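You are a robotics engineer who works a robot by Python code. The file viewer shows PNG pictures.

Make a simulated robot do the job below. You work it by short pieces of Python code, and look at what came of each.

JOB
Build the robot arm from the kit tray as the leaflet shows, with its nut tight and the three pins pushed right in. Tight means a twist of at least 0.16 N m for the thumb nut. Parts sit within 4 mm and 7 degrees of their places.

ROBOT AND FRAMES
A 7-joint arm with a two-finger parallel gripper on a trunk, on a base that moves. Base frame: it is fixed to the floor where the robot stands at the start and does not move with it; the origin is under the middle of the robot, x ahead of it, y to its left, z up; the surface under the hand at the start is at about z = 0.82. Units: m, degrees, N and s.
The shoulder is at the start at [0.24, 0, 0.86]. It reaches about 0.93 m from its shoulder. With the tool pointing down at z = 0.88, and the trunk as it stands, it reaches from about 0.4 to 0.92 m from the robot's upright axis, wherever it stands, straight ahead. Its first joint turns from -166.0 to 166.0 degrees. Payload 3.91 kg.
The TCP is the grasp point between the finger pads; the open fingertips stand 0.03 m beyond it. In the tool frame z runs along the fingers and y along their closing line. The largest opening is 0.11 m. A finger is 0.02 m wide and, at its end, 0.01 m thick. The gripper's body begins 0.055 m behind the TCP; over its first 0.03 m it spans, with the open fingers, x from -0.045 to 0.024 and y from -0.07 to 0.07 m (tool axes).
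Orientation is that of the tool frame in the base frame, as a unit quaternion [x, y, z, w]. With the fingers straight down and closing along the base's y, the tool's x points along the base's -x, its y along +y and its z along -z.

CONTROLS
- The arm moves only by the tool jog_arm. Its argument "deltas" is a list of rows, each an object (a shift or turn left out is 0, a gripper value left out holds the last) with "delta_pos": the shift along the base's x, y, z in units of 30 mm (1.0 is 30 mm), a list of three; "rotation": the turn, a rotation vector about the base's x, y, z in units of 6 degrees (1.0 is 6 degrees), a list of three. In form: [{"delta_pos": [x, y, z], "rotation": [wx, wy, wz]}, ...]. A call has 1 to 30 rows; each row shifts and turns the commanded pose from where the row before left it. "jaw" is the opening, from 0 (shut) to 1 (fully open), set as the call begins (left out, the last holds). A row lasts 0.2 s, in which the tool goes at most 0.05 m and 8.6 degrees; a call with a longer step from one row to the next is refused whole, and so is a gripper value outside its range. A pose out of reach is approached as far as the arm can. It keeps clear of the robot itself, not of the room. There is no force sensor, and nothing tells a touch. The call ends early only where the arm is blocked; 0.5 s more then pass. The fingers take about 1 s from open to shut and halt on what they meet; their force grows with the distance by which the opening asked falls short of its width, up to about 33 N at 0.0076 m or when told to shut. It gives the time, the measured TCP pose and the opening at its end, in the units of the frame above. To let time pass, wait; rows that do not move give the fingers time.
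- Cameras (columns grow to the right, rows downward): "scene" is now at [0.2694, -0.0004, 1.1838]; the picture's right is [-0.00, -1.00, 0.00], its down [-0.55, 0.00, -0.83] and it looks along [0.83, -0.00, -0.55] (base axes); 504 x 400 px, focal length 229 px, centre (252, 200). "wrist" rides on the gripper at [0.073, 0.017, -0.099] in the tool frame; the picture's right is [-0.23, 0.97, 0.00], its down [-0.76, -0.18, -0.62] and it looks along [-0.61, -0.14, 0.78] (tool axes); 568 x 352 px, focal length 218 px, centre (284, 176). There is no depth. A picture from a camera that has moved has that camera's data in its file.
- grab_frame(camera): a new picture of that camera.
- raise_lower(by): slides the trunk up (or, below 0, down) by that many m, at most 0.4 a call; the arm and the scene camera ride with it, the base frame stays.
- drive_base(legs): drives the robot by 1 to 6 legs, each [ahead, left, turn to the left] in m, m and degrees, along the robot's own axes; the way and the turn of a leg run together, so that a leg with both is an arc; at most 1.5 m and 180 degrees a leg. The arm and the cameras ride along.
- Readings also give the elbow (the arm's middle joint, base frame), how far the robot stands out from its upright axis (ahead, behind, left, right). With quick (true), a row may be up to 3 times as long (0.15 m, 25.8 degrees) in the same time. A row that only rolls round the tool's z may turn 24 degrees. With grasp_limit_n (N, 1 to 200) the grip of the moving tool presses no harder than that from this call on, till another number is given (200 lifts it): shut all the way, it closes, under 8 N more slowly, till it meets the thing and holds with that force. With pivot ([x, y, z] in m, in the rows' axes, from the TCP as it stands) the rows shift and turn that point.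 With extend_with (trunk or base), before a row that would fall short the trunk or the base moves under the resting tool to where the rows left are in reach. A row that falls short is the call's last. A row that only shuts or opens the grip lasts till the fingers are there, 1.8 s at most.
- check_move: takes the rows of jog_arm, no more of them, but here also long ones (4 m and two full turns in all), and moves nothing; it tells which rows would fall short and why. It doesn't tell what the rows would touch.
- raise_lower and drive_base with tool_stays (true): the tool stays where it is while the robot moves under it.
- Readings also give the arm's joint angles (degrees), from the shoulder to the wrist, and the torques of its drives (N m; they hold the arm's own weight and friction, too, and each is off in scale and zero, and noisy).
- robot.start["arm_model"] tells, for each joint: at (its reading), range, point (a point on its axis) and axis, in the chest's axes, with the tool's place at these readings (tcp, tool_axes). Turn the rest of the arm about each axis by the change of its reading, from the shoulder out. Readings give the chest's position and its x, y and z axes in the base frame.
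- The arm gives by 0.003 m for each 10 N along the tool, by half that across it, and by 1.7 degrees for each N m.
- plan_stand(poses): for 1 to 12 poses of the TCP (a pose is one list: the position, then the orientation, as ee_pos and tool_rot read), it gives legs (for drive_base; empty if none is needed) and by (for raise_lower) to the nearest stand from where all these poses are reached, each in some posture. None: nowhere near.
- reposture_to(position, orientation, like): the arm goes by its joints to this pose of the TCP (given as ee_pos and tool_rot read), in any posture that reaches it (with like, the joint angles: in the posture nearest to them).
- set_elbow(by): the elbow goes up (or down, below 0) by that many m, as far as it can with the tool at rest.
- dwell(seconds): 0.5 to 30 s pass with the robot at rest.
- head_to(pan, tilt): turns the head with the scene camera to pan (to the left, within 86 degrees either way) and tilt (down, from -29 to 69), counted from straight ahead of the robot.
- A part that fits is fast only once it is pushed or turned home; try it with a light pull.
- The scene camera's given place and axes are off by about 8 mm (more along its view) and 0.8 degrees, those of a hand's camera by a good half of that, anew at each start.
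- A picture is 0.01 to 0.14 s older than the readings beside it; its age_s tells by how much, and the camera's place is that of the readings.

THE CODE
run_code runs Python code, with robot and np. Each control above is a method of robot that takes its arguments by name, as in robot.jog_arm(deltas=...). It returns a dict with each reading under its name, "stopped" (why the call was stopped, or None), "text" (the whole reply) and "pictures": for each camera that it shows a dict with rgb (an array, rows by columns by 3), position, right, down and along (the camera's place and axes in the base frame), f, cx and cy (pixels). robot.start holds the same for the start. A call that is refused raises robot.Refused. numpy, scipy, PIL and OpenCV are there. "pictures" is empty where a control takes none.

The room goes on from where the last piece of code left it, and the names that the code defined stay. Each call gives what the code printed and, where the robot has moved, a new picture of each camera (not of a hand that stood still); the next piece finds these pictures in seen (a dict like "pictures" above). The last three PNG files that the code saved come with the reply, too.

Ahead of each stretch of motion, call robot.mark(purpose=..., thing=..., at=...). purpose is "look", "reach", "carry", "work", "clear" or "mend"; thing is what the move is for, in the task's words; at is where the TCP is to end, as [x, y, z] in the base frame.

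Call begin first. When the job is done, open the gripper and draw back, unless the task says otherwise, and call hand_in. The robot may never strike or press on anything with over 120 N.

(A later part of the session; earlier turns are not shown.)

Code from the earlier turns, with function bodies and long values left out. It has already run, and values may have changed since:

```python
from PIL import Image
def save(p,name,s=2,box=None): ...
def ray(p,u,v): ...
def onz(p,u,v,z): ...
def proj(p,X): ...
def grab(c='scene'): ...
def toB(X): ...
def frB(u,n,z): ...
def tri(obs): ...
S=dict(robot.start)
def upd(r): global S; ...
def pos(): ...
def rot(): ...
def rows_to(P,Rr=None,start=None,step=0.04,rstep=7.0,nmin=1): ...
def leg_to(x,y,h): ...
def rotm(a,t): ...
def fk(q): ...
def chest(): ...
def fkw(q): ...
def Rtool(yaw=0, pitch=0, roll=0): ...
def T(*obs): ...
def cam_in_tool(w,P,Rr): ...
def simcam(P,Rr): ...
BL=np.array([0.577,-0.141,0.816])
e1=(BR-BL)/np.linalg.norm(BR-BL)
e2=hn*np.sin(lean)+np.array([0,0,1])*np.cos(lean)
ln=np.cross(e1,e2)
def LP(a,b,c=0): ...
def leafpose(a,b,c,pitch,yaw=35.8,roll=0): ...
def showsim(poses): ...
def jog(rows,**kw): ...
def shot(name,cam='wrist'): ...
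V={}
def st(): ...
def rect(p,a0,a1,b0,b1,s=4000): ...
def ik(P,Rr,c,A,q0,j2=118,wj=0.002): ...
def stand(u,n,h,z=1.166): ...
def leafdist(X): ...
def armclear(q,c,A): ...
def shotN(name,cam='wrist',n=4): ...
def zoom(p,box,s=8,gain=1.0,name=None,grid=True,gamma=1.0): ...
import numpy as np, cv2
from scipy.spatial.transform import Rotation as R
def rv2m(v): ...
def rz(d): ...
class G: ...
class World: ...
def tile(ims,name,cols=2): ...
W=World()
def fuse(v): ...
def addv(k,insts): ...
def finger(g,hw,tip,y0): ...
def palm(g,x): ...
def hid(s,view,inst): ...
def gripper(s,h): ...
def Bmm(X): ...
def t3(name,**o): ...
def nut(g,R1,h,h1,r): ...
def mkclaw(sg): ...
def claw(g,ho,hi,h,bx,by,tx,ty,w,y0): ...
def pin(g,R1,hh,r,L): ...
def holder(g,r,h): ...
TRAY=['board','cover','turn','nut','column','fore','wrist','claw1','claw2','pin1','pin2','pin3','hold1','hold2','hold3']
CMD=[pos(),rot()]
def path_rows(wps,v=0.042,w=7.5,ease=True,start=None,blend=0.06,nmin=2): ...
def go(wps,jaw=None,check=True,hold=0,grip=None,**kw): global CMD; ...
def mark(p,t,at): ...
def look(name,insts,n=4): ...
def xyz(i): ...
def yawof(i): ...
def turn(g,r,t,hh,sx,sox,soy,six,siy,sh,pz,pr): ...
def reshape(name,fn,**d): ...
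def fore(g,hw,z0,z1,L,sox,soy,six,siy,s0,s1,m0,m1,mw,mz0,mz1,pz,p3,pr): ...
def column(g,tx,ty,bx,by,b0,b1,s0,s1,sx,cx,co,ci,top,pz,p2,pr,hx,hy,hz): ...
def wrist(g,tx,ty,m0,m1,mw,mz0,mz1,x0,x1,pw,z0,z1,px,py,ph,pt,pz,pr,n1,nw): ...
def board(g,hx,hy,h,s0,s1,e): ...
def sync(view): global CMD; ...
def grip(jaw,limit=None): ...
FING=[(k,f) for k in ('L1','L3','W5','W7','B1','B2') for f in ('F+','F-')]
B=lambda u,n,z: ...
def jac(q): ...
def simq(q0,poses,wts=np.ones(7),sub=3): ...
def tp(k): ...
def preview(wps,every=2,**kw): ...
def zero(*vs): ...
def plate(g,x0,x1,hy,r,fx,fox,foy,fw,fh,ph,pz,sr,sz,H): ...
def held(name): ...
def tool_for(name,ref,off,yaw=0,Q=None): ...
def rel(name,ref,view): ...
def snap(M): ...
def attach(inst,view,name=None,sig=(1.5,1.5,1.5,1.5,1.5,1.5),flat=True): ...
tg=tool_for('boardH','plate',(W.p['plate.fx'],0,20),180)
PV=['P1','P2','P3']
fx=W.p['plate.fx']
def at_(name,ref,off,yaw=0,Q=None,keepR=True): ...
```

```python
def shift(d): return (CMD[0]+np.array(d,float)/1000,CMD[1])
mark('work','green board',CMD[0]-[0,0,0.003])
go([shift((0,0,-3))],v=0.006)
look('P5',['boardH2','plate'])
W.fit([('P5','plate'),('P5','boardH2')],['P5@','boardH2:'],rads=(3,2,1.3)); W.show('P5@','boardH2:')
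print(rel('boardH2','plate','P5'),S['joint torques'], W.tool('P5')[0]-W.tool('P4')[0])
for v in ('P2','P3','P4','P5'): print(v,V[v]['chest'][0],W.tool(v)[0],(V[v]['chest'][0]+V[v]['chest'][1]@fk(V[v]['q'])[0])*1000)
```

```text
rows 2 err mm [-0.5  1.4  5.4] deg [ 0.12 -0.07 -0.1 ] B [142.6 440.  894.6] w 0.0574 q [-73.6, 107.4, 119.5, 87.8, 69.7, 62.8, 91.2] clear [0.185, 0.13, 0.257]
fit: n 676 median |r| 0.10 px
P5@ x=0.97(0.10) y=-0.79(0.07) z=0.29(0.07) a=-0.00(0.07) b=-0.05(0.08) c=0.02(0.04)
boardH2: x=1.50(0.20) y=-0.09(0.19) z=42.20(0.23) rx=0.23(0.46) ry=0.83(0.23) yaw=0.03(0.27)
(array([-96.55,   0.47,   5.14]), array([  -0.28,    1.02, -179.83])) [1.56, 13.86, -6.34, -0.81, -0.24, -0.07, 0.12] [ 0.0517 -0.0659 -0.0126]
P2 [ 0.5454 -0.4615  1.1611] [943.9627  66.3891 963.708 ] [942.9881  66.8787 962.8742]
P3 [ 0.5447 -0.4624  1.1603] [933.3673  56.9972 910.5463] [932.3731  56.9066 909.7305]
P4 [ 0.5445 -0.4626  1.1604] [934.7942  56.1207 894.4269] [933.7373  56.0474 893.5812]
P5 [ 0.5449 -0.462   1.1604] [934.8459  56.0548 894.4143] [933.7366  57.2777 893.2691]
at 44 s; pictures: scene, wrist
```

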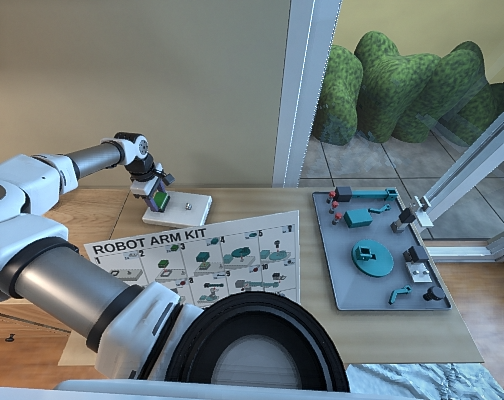

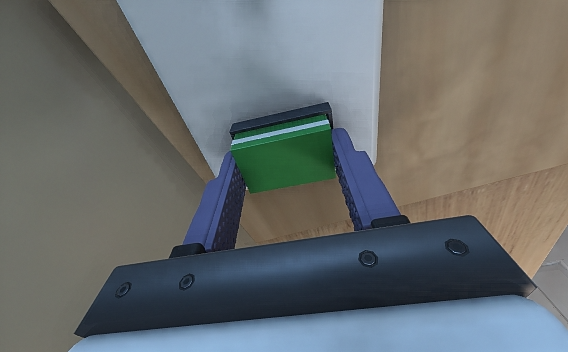

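```python
mark('clear','green board',CMD[0]+[0,0,0.03])
go([shift((0,0,6))],jaw=0.62,hold=2,nmin=1)
look('P6',['plate'])
W.place('boardP','board',(fx,0,3),180,parent='plate',sig=(1,1,3,1,1,1)); W.views['P6']['insts'].append('boardP')
W.fit([('P6','plate'),('P6','boardP')],['P6@','boardP:'],rads=(3,2,1.3)); W.show('P6@','boardP:')
tile([W.draw('P6',(190,40,410,210),8,insts=['plate','boardP','F+','F-'])],'a.png')
```

```text
rows 3 err mm [ 0.5  0.  -0.5] deg [-0.02 -0.26 -0.1 ] B [144.3 440.3 894.7] w 0.0684 q [-73.7, 107.5, 119.2, 88.0, 69.5, 62.9, 91.3] clear [0.185, 0.131, 0.258]
fit: n 679 median |r| 0.12 px
P6@ x=0.41(0.10) y=-0.03(0.07) z=0.52(0.07) a=-0.02(0.07) b=0.01(0.07) c=-0.00(0.04)
boardP: x=-96.06(0.20) y=0.49(0.16) z=3.87(0.23) rx=-0.24(0.44) ry=1.00(0.25) yaw=179.95(0.25)
at 45 s; pictures: scene, wrist, a.png
```

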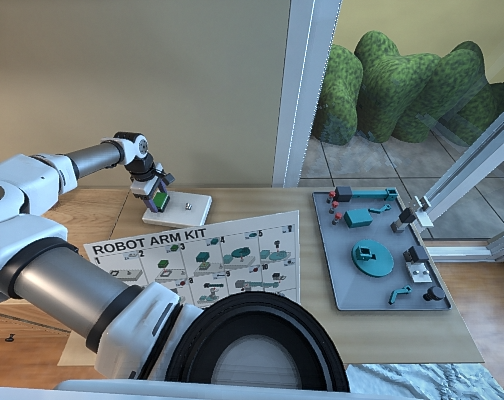

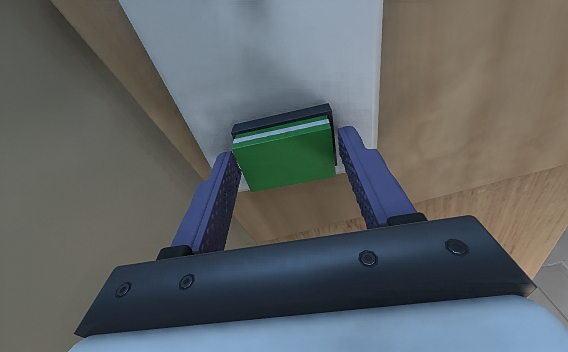

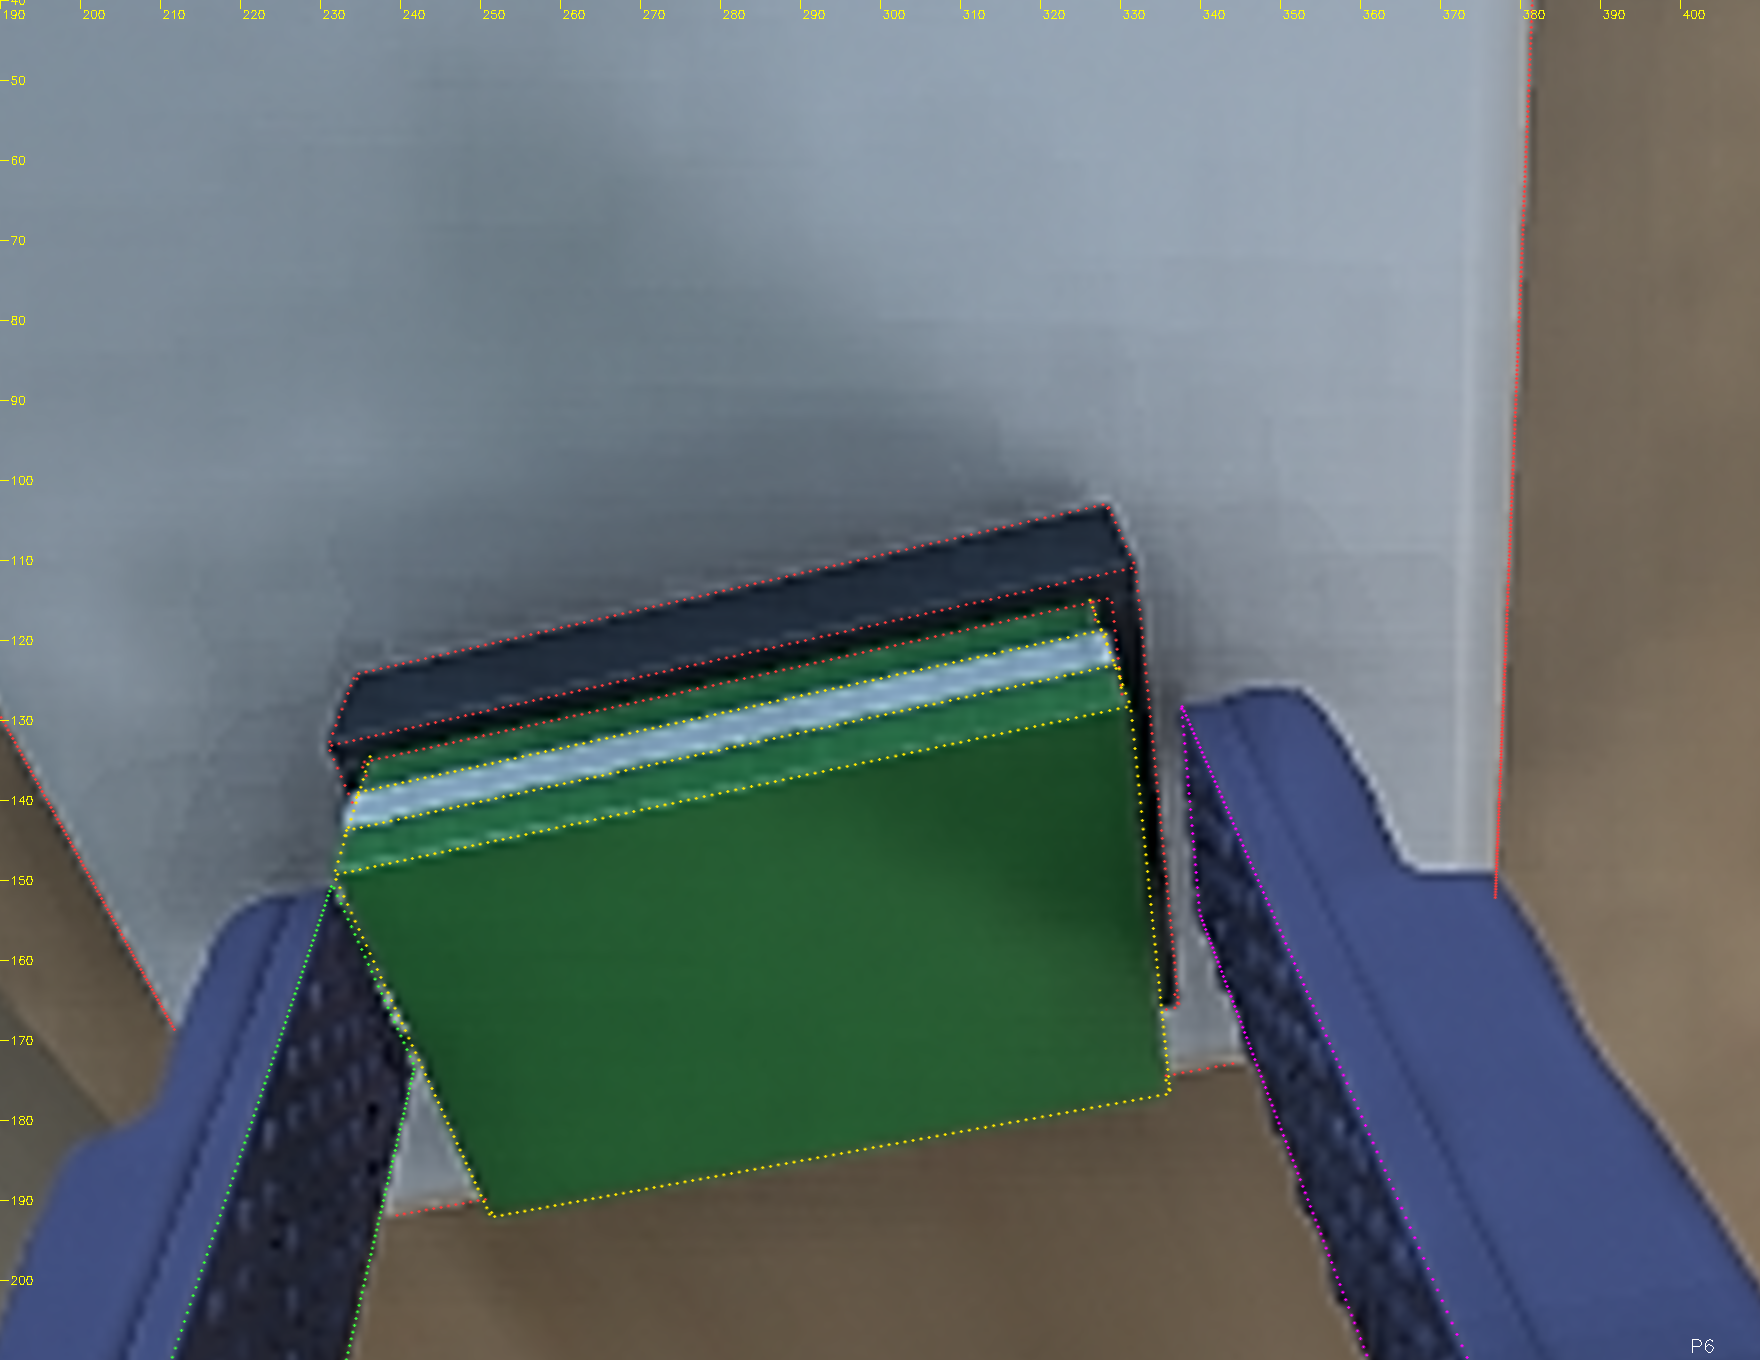

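```python
sync('P6')
mark('work','green board',CMD[0]+[0,0,0.010])
go([shift((0,0,24))],v=0.025)
go([shift((0,0,-0.5)),shift((0,0,-4))],jaw=0.30,v=0.0015,ease=False)
look('P7',['plate','boardP'])
W.fit([('P7','plate'),('P7','boardP')],['P7@'],rads=(3,2,1.3)); sync('P7')
print('tip above plate',W.tool('P7')[0][2]-W.p['finger.tip']-W.p['plate:z'],S['joint torques'])
go([shift((0,0,-10.5))],v=0.004)
W.place('boardP2','board',(fx+1,0,3),180,parent='plate',sig=(1,1,3,1,1,1))
look('P8',['plate','boardP2'])
W.fit([('P8','plate'),('P8','boardP2')],['P8@','boardP2:'],rads=(3,2,1.3)); W.show('P8@','boardP2:')
print('tip above plate',W.tool('P8')[0][2]-W.p['finger.tip']-W.p['plate:z'],S['joint torques'])
tile([W.draw('P8',(190,40,410,210),8,insts=['plate','boardP2','F+','F-'])],'a.png')
```

```text
sync [ 1.   -1.02  0.15] [-0.   -0.23 -0.07]
rows 2 err mm [-0.1  1.5 -0.8] deg [-0.01 -0.03 -0.03] B [144.  440.8 918.6] w 0.0684 q [-74.6, 109.5, 117.5, 88.6, 68.0, 64.7, 91.7] clear [0.198, 0.145, 0.257]
rows 3 err mm [-1.7  1.7 -0.6] deg [-0.01 -0.03 -0.03] B [143.1 439.5 914.8] w 0.0331 q [-74.5, 109.1, 117.7, 88.6, 68.3, 64.4, 91.6] clear [0.196, 0.142, 0.257]
fit: n 644 median |r| 0.11 px
sync [-0.47 -0.16  0.56] [-0.01 -0.02  0.  ]
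tip above plate 36.16906684641583 [0.31, 18.75, -8.64, -2.47, 0.09, 0.12, 0.06]
rows 5 err mm [-0.3  0.7  5.5] deg [-0.   -0.01 -0.03] B [144.6 439.8 910.9] w 0.0331 q [-74.2, 108.5, 118.1, 88.3, 68.7, 64.1, 91.5] clear [0.193, 0.139, 0.257]
fit: n 577 median |r| 0.11 px
P8@ x=0.23(0.12) y=-0.40(0.11) z=-1.04(0.08) a=0.08(0.07) b=0.06(0.08) c=-0.04(0.04)
boardP2: x=-93.90(0.22) y=-0.59(0.28) z=7.46(0.28) rx=-0.50(0.70) ry=-3.27(0.32) yaw=179.78(0.31)
tip above plate 30.60032973904015 [0.14, 14.2, -5.58, -1.39, 0.12, 0.0, 0.14]
at 48 s; pictures: scene, wrist, a.png
```

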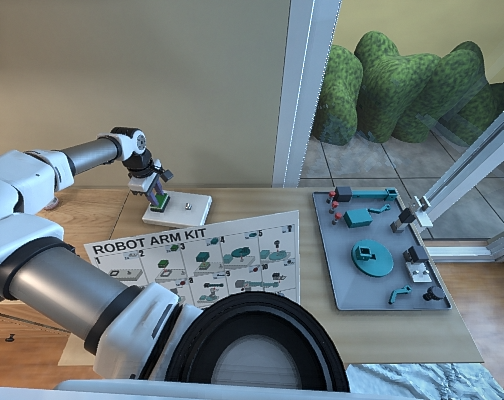

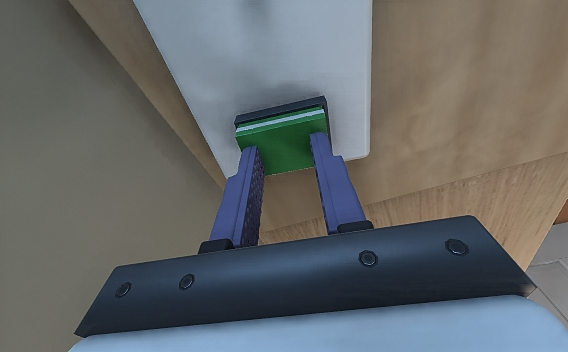

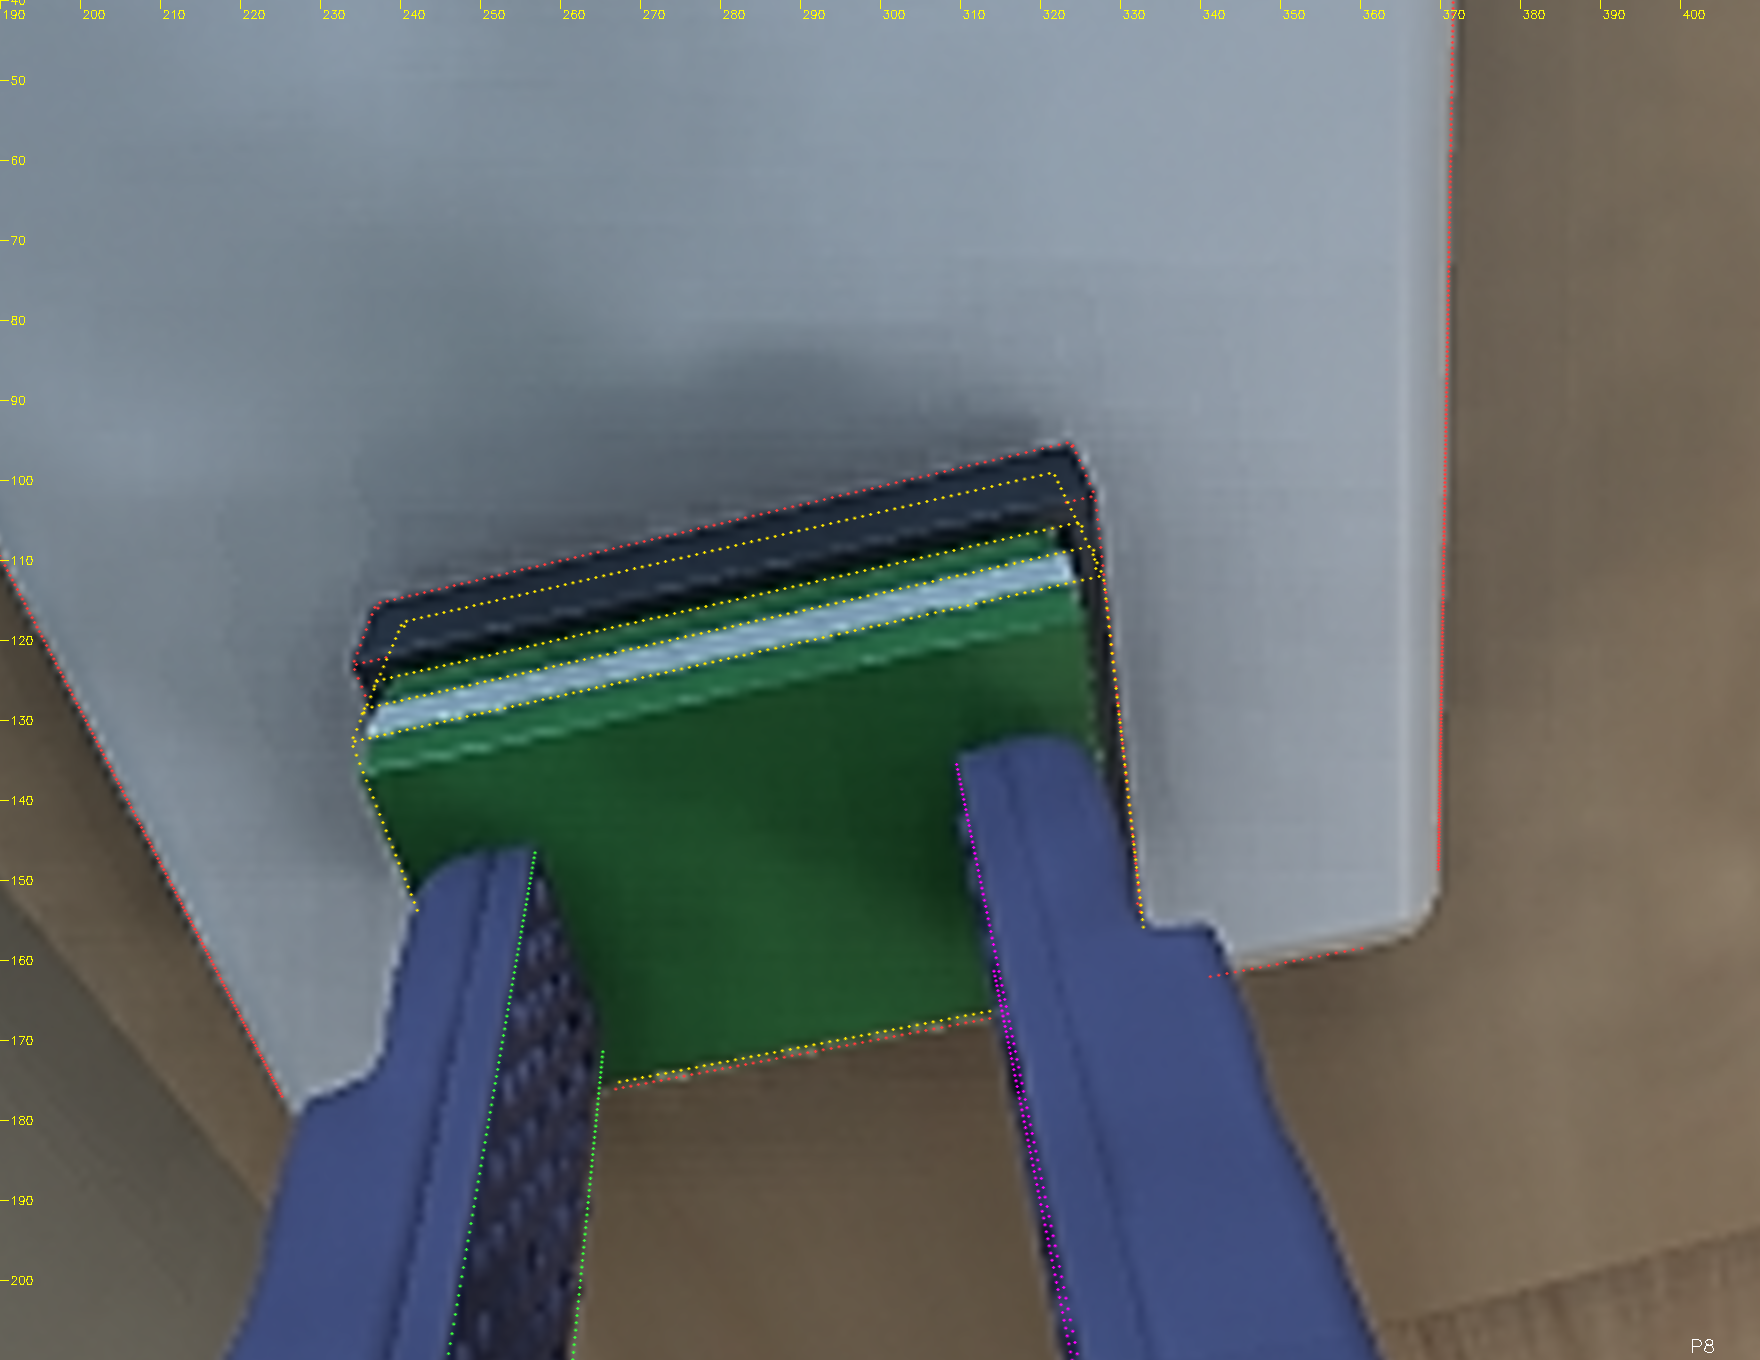

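```python
zero('P8'); W.views['P8']['insts']=['F+','F-','PALM','plate','boardP']
W.fit([('P8','plate')],['P8@'],rads=(2,1.3)); W.show('P8@')
W.place('boardP2','board',(-96.06,0.49,3.87),180,parent='plate',sig=(1,1,3,1,1,1)); W.p['boardP2:ry']=1
W.views['P8']['insts']=['F+','F-','PALM','plate','boardP2']
W.fit([('P8','plate'),('P8','boardP2')],['P8@','boardP2:'],rads=(1.3,1,1)); W.show('P8@','boardP2:')
print('tip above plate',W.tool('P8')[0][2]-W.p['finger.tip']-W.p['plate:z'])
tile([W.draw('P7',(225,85,345,180),8,insts=['plate','boardP']),W.draw('P8',(225,85,345,180),8,insts=['plate','boardP2'])],'a.png')
Image.fromarray(rect(V['L3'],0.08,0.25,0.19,0.265,11000)).save('b.png')
```

```text
fit: n 477 median |r| 0.10 px
P8@ x=0.25(0.11) y=-0.41(0.09) z=-1.02(0.08) a=0.08(0.07) b=0.07(0.07) c=-0.04(0.04)
fit: n 663 median |r| 0.11 px
P8@ x=0.23(0.11) y=-0.38(0.09) z=-1.05(0.08) a=0.06(0.07) b=0.06(0.07) c=-0.05(0.04)
boardP2: x=-95.96(0.24) y=0.38(0.28) z=3.62(0.32) rx=0.01(0.68) ry=1.40(0.31) yaw=180.07(0.35)
tip above plate 30.593519757224158
at 48 s; pictures: a.png, b.png
```

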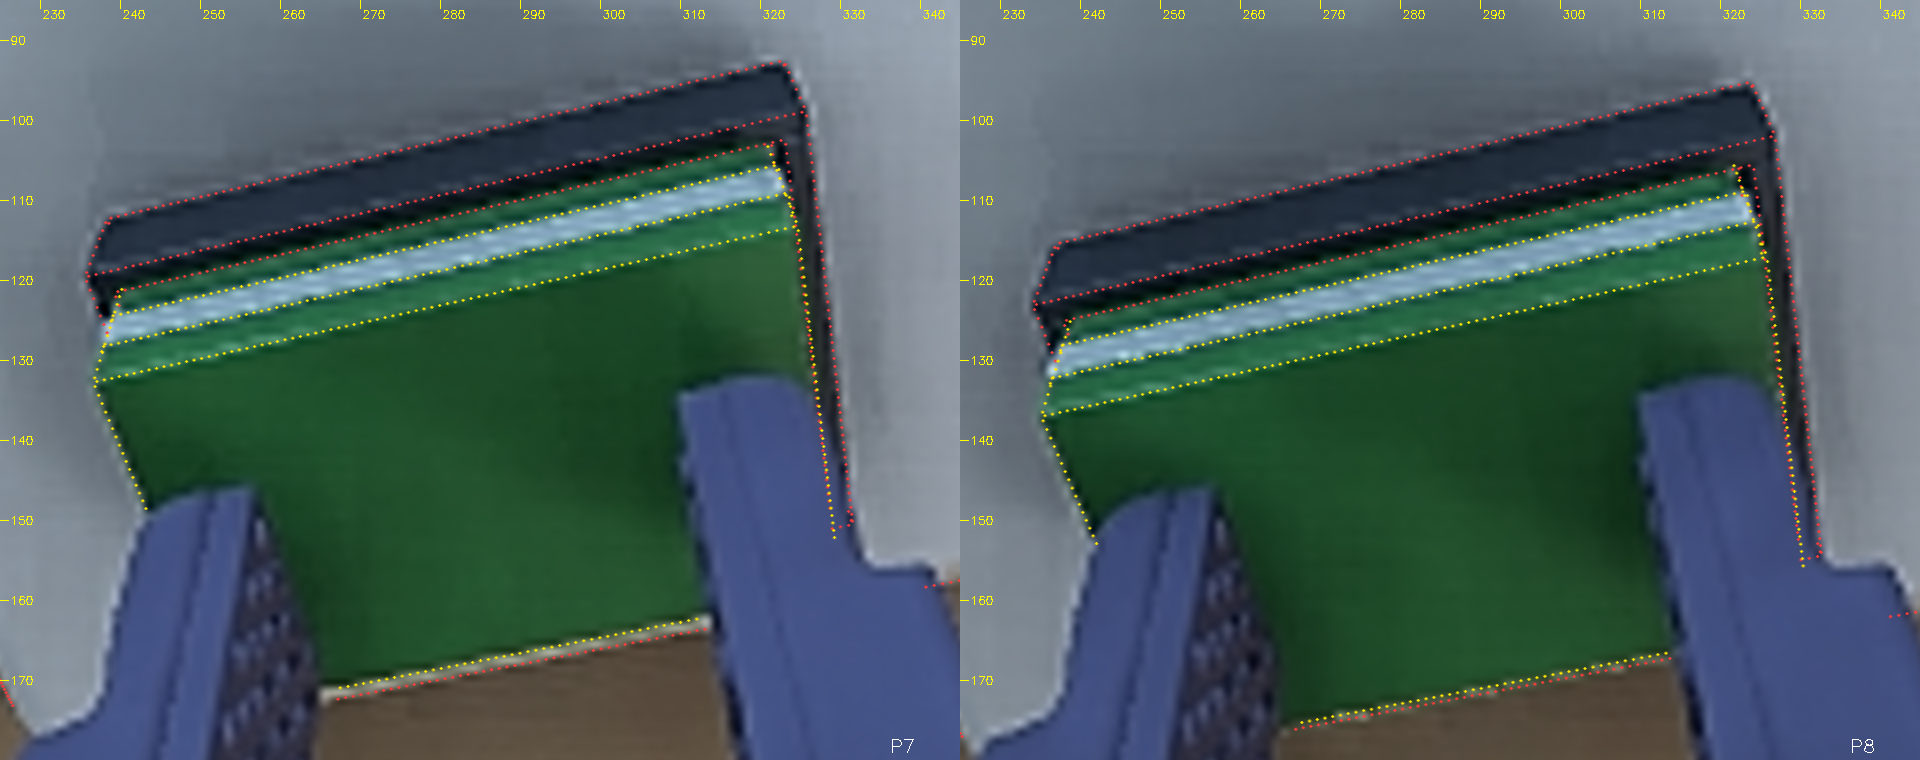

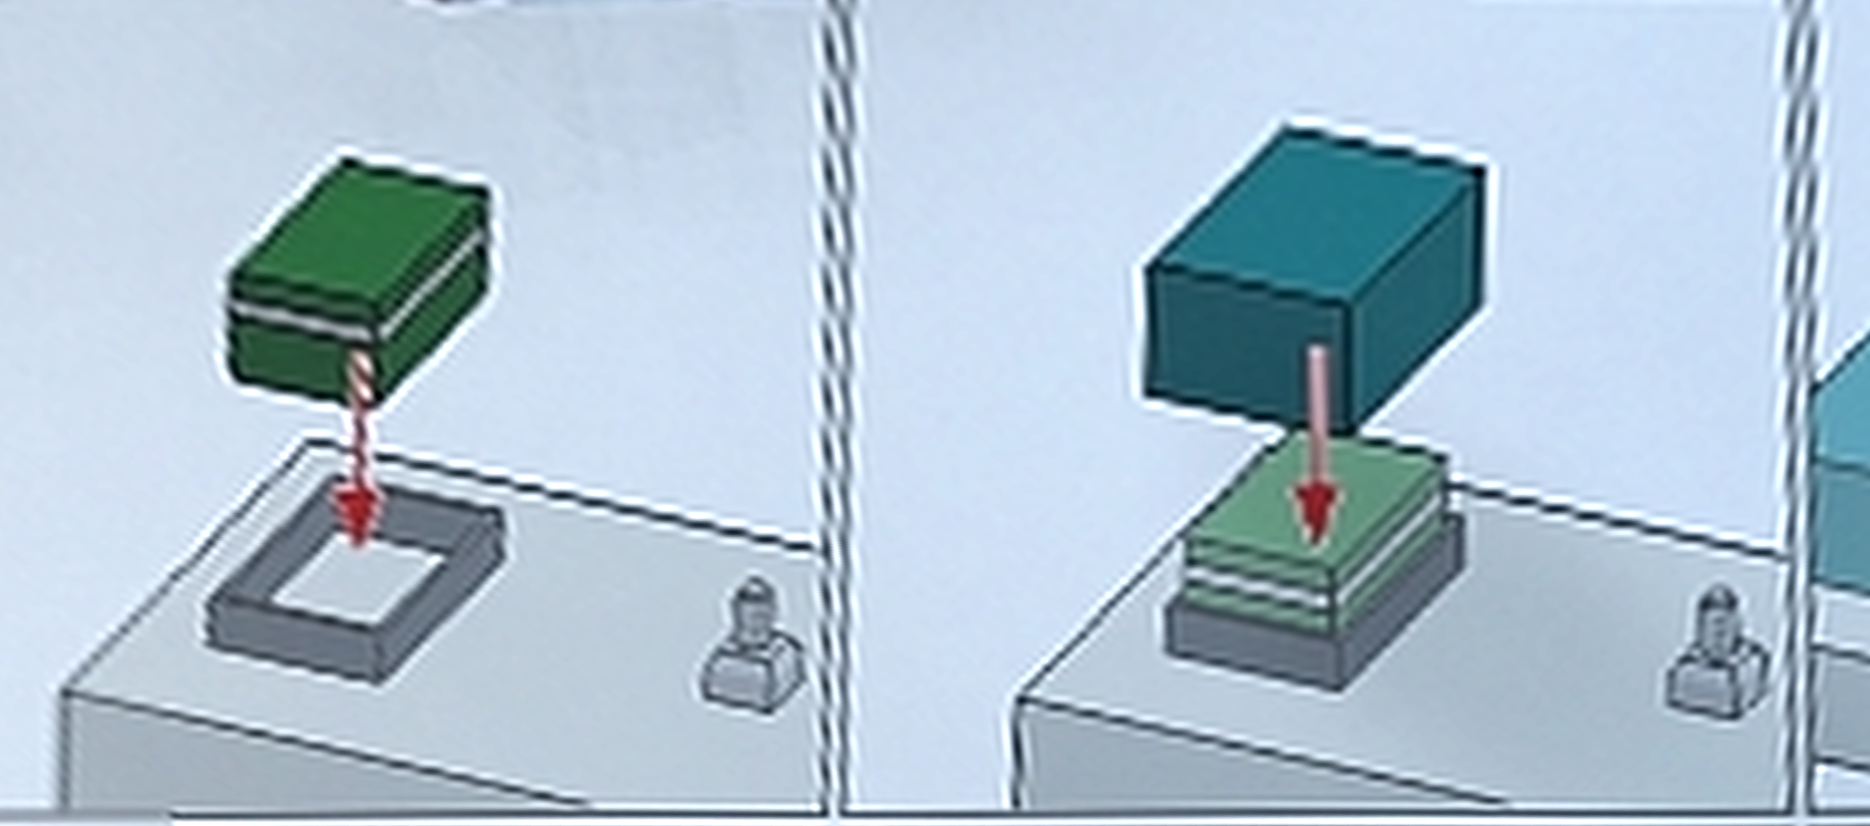

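```python
TIP=34.3
W.fit([(v,i) for v in ('P6','P7') for i in ('plate','boardP')],['P6@','P7@','boardP:'],rads=(1.2,1),verbose=False)
c=xyz('cover'); Pg=np.array([c[0],c[1],0.8205+0.016+TIP/1000]); Rg=Rtool(yawof('cover'))
wps=[(B(165,440,985),None),(B(420,430,1040),Rtool(85)),(B(720,400,1010),Rtool(45)),(Pg+[0,0,0.07],Rg)]
preview(wps,3)
mark('reach','teal cover',Pg)
go(wps,jaw=0.80)
look('C1',TRAY)
ok=['cover','turn','column','fore','claw2','pin1','pin2','pin3','hold1','hold2','hold3']
W.fit([('C1',i) for i in ('cover','column','fore','pin1','pin2','hold1','hold2')],['C1@'],rads=(3,2,1.3)); W.show('C1@')
tile([W.draw('C1',(30,0,480,270),4.2,insts=TRAY)],'a.png')
```

```text
0 [151. 440. 927.] [-75. 111. 117.  89.  67.  65.  91.] [0.205, 0.153, 0.256]
3 [227. 438. 998.] [-74. 119. 110.  98.  63.  69.  87.] [0.237, 0.204, 0.24]
6 [ 346.  433. 1024.] [-68. 123. 105. 107.  61.  69.  82.] [0.24, 0.227, 0.215]
9 [ 467.  425. 1035.] [-57. 124. 102. 111.  61.  69.  78.] [0.23, 0.235, 0.188]
12 [ 588.  413. 1023.] [-40. 121. 102. 110.  63.  70.  78.] [0.211, 0.217, 0.164]
15 [ 707.  401. 1006.] [-22. 117. 105. 103.  66.  72.  83.] [0.19, 0.206, 0.21]
18 [794. 389. 947.] [ -8. 109. 110.  94.  71.  70.  87.] [0.161, 0.175, 0.272]
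19 [802. 388. 941.] [ -7. 108. 110.  93.  72.  70.  88.] [0.158, 0.172, 0.278]
every row is in reach
rows 20 err mm [-1.8  1.1 -1.9] deg [ 0.19  0.18 -0.05] B [799.9 386.7 938.9] w 0.0875 q [-9.4, 98.5, 100.1, 93.6, 81.9, 79.6, 85.3] clear [0.117, 0.143, 0.277]
fit: n 1070 median |r| 0.28 px
C1@ x=-1.16(0.07) y=1.20(0.07) z=0.42(0.05) a=-0.13(0.03) b=0.05(0.03) c=-0.02(0.03)
at 53 s; pictures: scene, wrist, a.png
```

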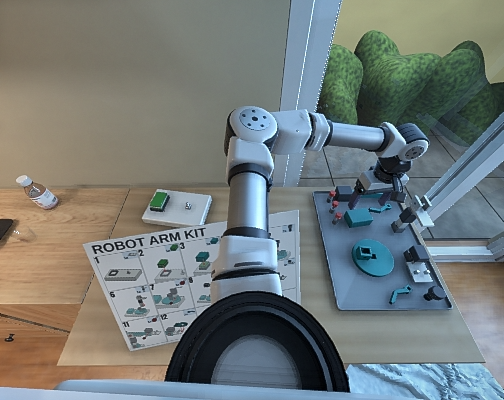

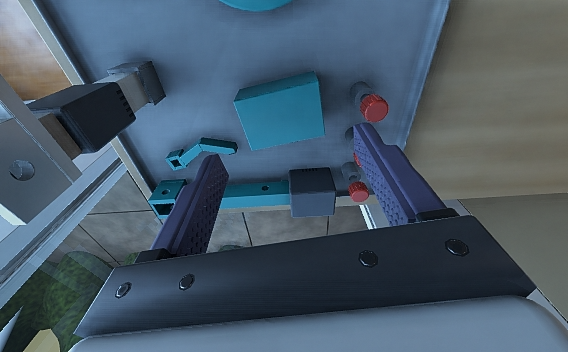

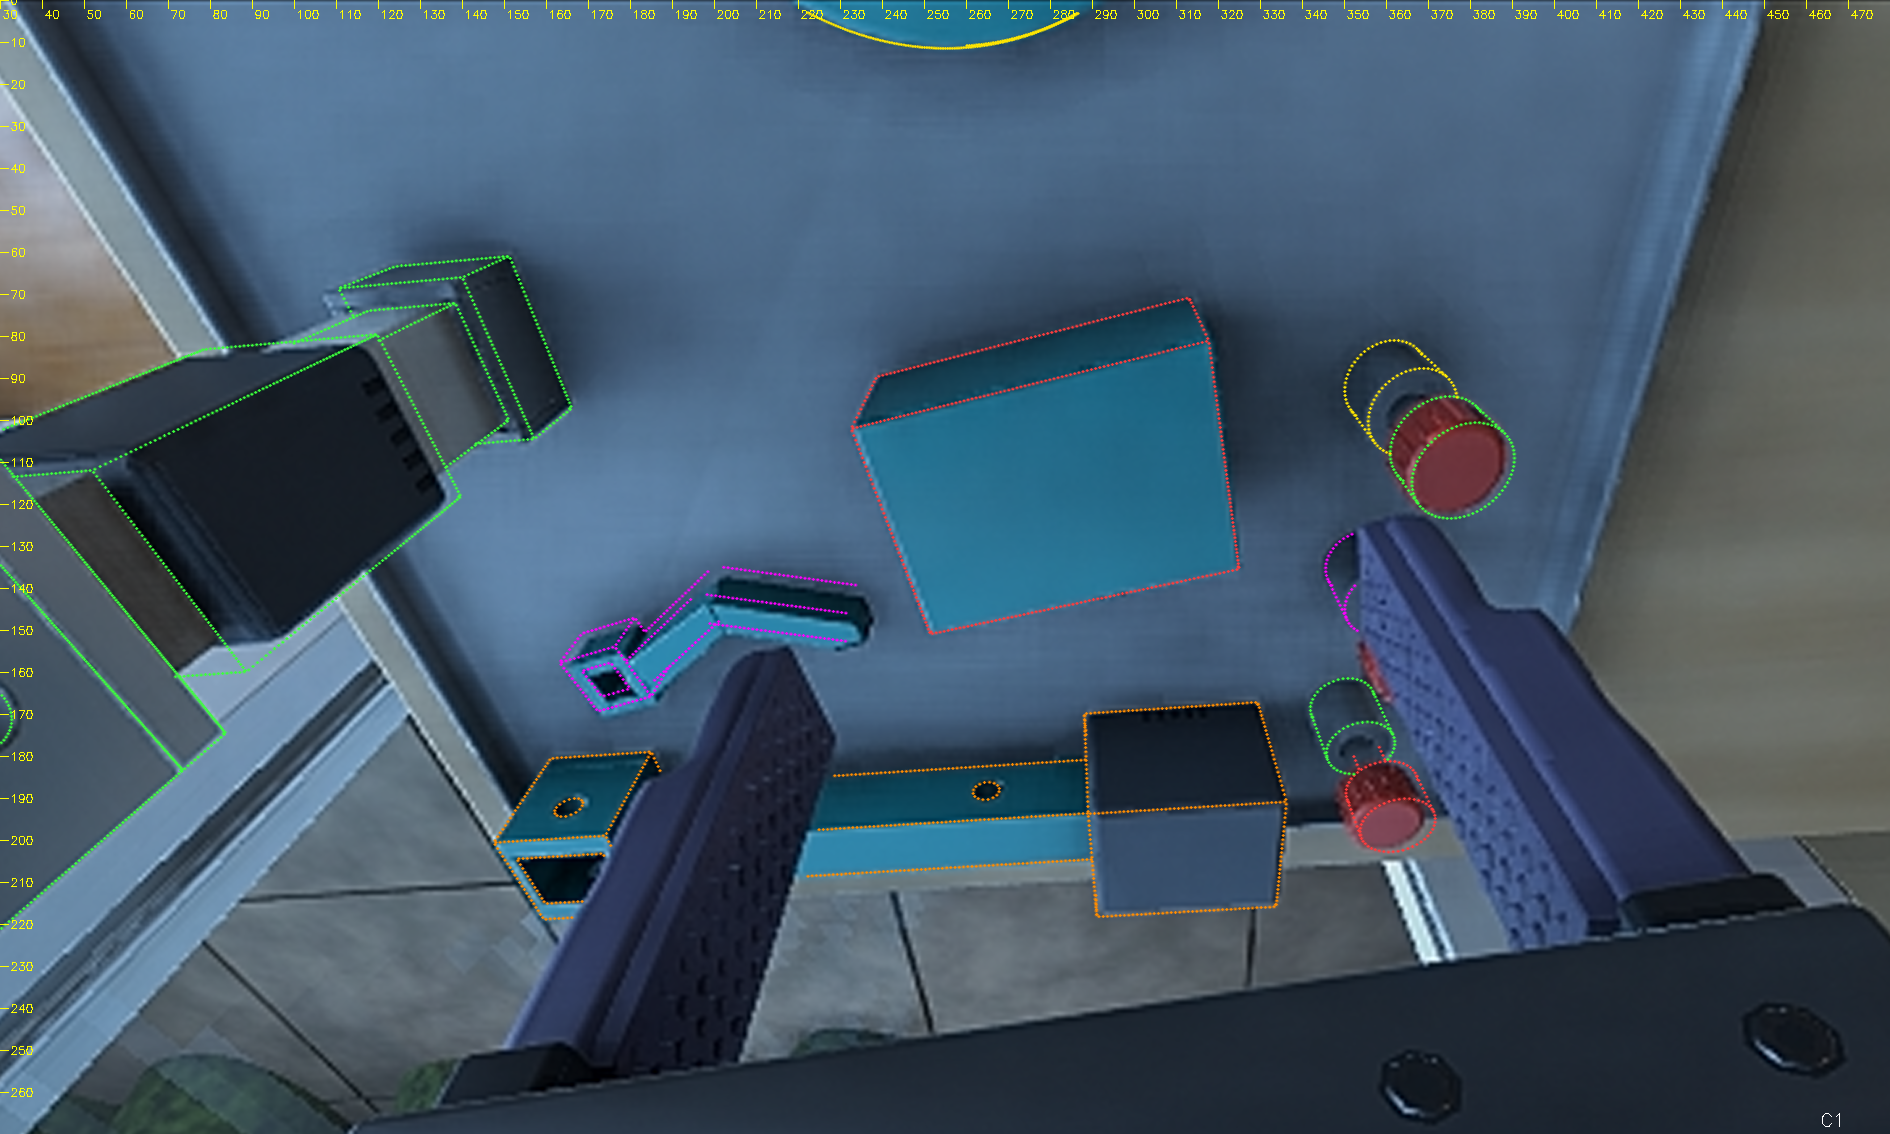

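```python
W.p['column.b1']=100; W.prior['column.b1']=(100,2); W.p['claw2:yaw']=126; W.p['claw2:x']+=2; W.p['claw2:y']+=1
W.views['C1']['excl']+=[(350,150,365,170,'pin2'),(0,100,80,230,'column')]
VS=['W4','W5','W6','W7','B1','B2','C1']
W.fit([(v,'claw2') for v in ('W4','W5','W6','W7','C1')],['claw2:'],rads=(3,2,1.3)); W.show('claw2:')
def refit(views,insts,extra=(),he=False,rads=(1.5,1.2),shapes=True,skip=()):
    prs=[(v,i) for v in views for i in insts if i in W.views[v]['insts'] and (v,i) not in skip]
    sh=list({W.inst[i]['shape']+'.' for i in insts}) if shapes else []
    fr=[i+':' for i in insts]+[v+'@' for v in views]+sh+list(extra)
    if he: prs+=FING; fr+=['he@','finger.']
    W.fit(prs,fr,rads=rads,iters=2)
refit(VS,TRAY+['board'],he=True)
W.show('he@','finger.','cover.','cover:','pin.','pin1:','pin2:','pin3:','holder.','hold1:','hold2:','hold3:','claw.','claw1:','claw2:','column.','column:','fore.','fore:','C1@')
sync('C1')
c=xyz('cover'); Pg=np.array([c[0],c[1],c[2]+0.016+(W.p['finger.tip']+1.6)/1000]); Rg=Rtool(yawof('cover'))
preview([(Pg,Rg)],v=0.03)
```

```text
fit: n 221 median |r| 0.17 px
claw2: x=1262.29(0.26) y=-649.45(0.13) z=819.51(0.31) yaw=126.87(0.23)
fit: n 8685 median |r| 0.18 px
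he@ x=3.96(0.14) y=-1.26(0.10) z=8.46(0.48) a=-0.36(0.03) b=-0.23(0.04) c=0.08(0.04) f=218.50(0.05)
finger. hw=9.83(0.02) tip=32.62(0.48) y0=0.53(0.08)
cover. hx=24.06(0.09) hy=35.02(0.10) h=33.01(0.28)
cover: x=1166.75(0.35) y=-561.97(0.34) z=819.48(0.43) yaw=33.83(0.16)
pin. R1=8.45(0.11) hh=14.00(0.45) r=3.97(0.59) L=36.00(3.00)
pin1: x=1127.69(0.42) y=-497.85(0.80) z=855.15(1.22)
pin2: x=1168.72(0.78) y=-478.22(2.53) z=854.78(2.53)
pin3: x=1209.87(0.81) y=-458.03(1.00) z=854.15(1.18)
holder. r=8.85(0.14) h=19.71(0.40)
hold1: x=1127.84(0.40) y=-498.35(0.53) z=819.86(0.75)
hold2: x=1168.75(0.54) y=-479.09(0.67) z=819.73(0.86)
hold3: x=1209.32(0.68) y=-460.25(0.79) z=820.08(0.96)
claw. ho=8.16(0.06) hi=4.25(0.09) h=13.84(0.19) bx=35.75(0.27) by=10.75(0.41) tx=66.44(1.90) ty=-4.52(1.17) w=8.22(0.09) y0=-4.52(0.28)
claw1: x=992.50(0.28) y=-723.93(0.26) z=819.79(0.41) yaw=142.54(0.63)
claw2: x=1262.57(0.48) y=-649.75(0.36) z=819.70(0.51) yaw=126.82(0.67)
column. tx=11.80(0.13) ty=8.81(0.21) bx=13.85(0.06) by=13.83(0.13) b0=53.57(0.42) b1=100.43(0.45) s0=117.23(0.36) s1=124.74(0.40) sx=63.75(0.21) cx=17.91(0.15) co=15.11(0.07) ci=9.21(0.08) top=151.29(0.43) pz=17.17(2.00) p2=137.44(0.63) pr=3.90(0.31) hx=15.31(0.12) hy=12.20(0.16) hz=20.78(0.51)
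column: x=1188.08(0.31) y=-685.16(0.29) z=819.68(0.49) yaw=205.21(0.14)
fore. hw=8.81(0.09) z0=8.78(0.47) z1=30.77(0.39) L=114.80(0.37) sox=15.15(0.12) soy=15.51(0.16) six=12.09(0.25) siy=9.04(0.17) s0=0.03(0.28) s1=35.13(0.38) m0=-77.74(0.39) m1=-28.35(0.36) mw=19.33(0.18) mz0=0.33(0.55) mz1=42.40(0.45) pz=19.16(0.54) p3=22.82(0.50) pr=3.68(0.17)
fore: x=1266.41(0.50) y=-544.59(0.49) z=820.41(0.55) yaw=-64.95(0.12)
C1@ x=-0.67(0.30) y=0.40(0.31) z=0.07(0.29) a=-0.00(0.07) b=-0.01(0.07) c=0.06(0.05)
sync [-2.02  1.84 -1.21] [0.11 0.16 0.  ]
0 [800. 387. 924.] [ -9.  97. 101.  93.  83.  78.  85.] [0.111, 0.135, 0.278]
2 [802. 388. 877.] [ -8.  94. 105.  92.  87.  75.  85.] [0.093, 0.115, 0.28]
3 [802. 388. 870.] [ -8.  93. 105.  92.  87.  75.  85.] [0.09, 0.112, 0.28]
every row is in reach
at 53 s; pictures: scene, wrist
```

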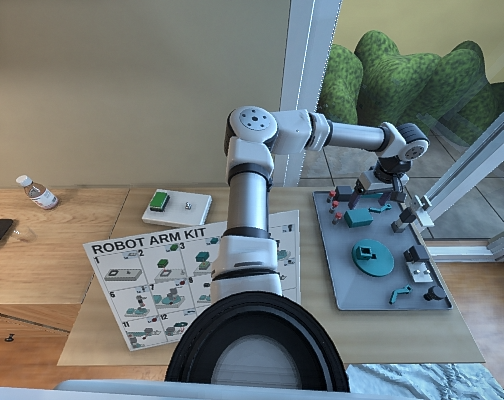

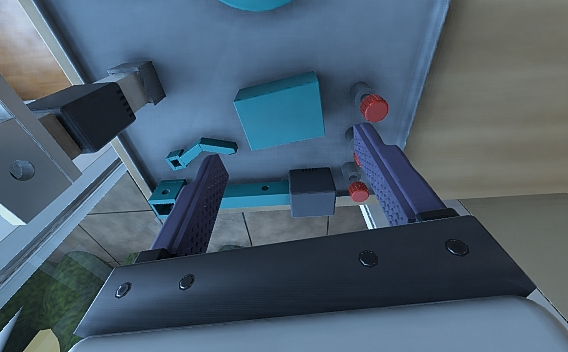

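```python
def sheet(g,w,h):
    g.rect(0,w,0,h,0)
Ml=np.stack([e1,e2,ln],1)
X=[W.tri(o) for o in ({'L3':(54,174),'L2':(99,242.5)},)]
print(X,Bmm(X[0][0]))
tile([W.draw('L3',(0,100,568,230),3.3,over=False),W.draw('L2',(0,130,568,260),3.3,over=False),W.draw('L1',(0,0,568,130),3.3,over=False)],'a.png',1)
sift=cv2.SIFT_create()
def feats(v):
    g=cv2.cvtColor(np.clip(W.views[v]['img'],0,255).astype(np.uint8),cv2.COLOR_RGB2GRAY); g=cv2.resize(g,None,fx=3,fy=3,interpolation=cv2.INTER_CUBIC)
    k,d=sift.detectAndCompute(g,None); return np.array([(np.array(x.pt)+.5)/3 for x in k]),d
Fs={v:feats(v) for v in ('L1','L2','L3')}; P3d=[]
for a,b_ in (('L1','L2'),('L2','L3')):
    for m,n in cv2.BFMatcher().knnMatch(Fs[a][1],Fs[b_][1],k=2):
        ua,ub=Fs[a][0][m.queryIdx],Fs[b_][0][m.trainIdx]
        if m.distance<0.75*n.distance and np.linalg.norm(ua-ub)>20:
            X,e=W.tri({a:ua,b_:ub})
            if max(e)<0.8 and abs((X/1000-BL)@ln)<0.03: P3d.append(X)
P3d=np.array(P3d); L_=(P3d-BL*1000)@Ml; A_=np.c_[L_[:,:2],np.ones(len(L_))]; co=np.linalg.lstsq(A_,L_[:,2],rcond=None)[0]; print(len(P3d),co,np.std(A_@co-L_[:,2]))
```

```text
[(array([ 926.1072, -389.7601, 1081.9086]), [1.8, 1.4])] [ 544.3139  243.1726 1081.9086]
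159 [0.0117 0.001  5.8793] 2.266509936590909
at 53 s; pictures: a.png
```

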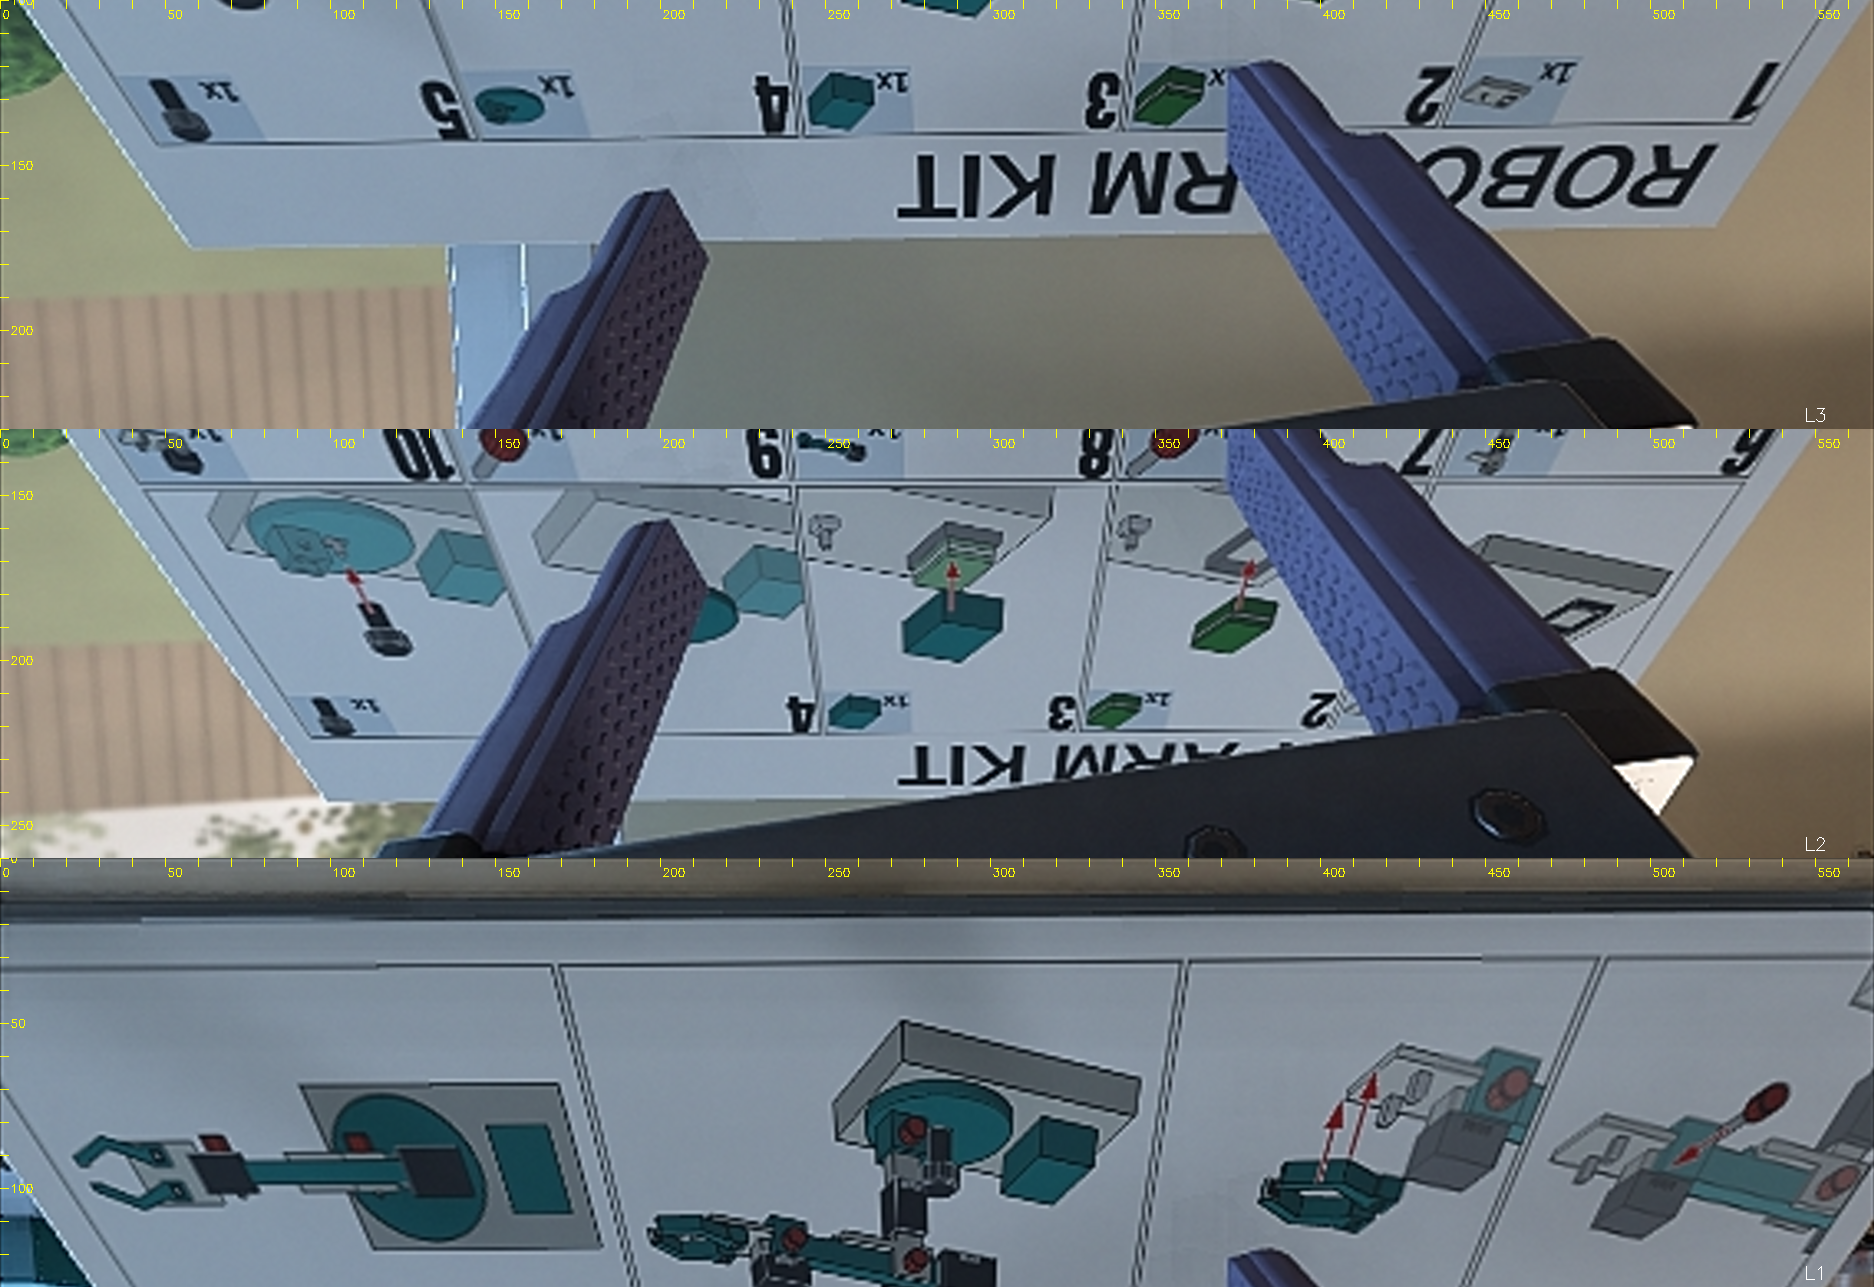

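```python
nrm=Ml@np.array([-co[0],-co[1],1]); nrm/=np.linalg.norm(nrm); p_on=BL*1000+Ml[:,2]*co[2]
def onsheet(v,uv):
    o,d=W.ray(v,uv); return o+d*((p_on-o)@nrm)/(d@nrm)
TRc=onsheet('L3',(57.5,175)); TLc=onsheet('L3',(520,168.5)); Bc=onsheet('L1',(284,17)); print(Bmm(TRc),Bmm(TLc),Bmm(Bc),np.linalg.norm(TRc-TLc))
e1=(TRc-TLc)/np.linalg.norm(TRc-TLc); e1[2]=0; e1/=np.linalg.norm(e1); e2=np.cross(nrm,e1); e2/=np.linalg.norm(e2); ln=np.cross(e1,e2)
LH=((TRc+TLc)/2-Bc)@e2/1000; LW=np.linalg.norm(TRc-TLc)/1000; BL=((TRc+TLc)/2)/1000-LH*e2-LW/2*e1; print(LH,LW,toB(BL),e2)
def leafdist(X):
    d=X-BL; a=np.clip(d@e1,0,LW); b=np.clip(d@e2,0,LH)
    return np.linalg.norm(X-(BL+a[...,None]*e1+b[...,None]*e2),axis=-1)
preview([(Pg,Rg)],v=0.03)
```

```text
[ 544.6587  245.4269 1083.3513] [ 137.639   173.2839 1083.7577] [376.4315  67.2984 824.8278] 413.36412108662773
0.29709524991336017 0.41336412108662773 [0.1631 0.0295 0.8248] [0.4019 0.283  0.8708]
0 [800. 387. 924.] [ -9.  97. 101.  93.  83.  78.  85.] [0.102, 0.137, 0.293]
2 [802. 388. 877.] [ -8.  94. 105.  92.  87.  75.  85.] [0.085, 0.119, 0.295]
3 [802. 388. 870.] [ -8.  93. 105.  92.  87.  75.  85.] [0.082, 0.116, 0.295]
every row is in reach
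at 53 s; pictures: scene, wrist
```

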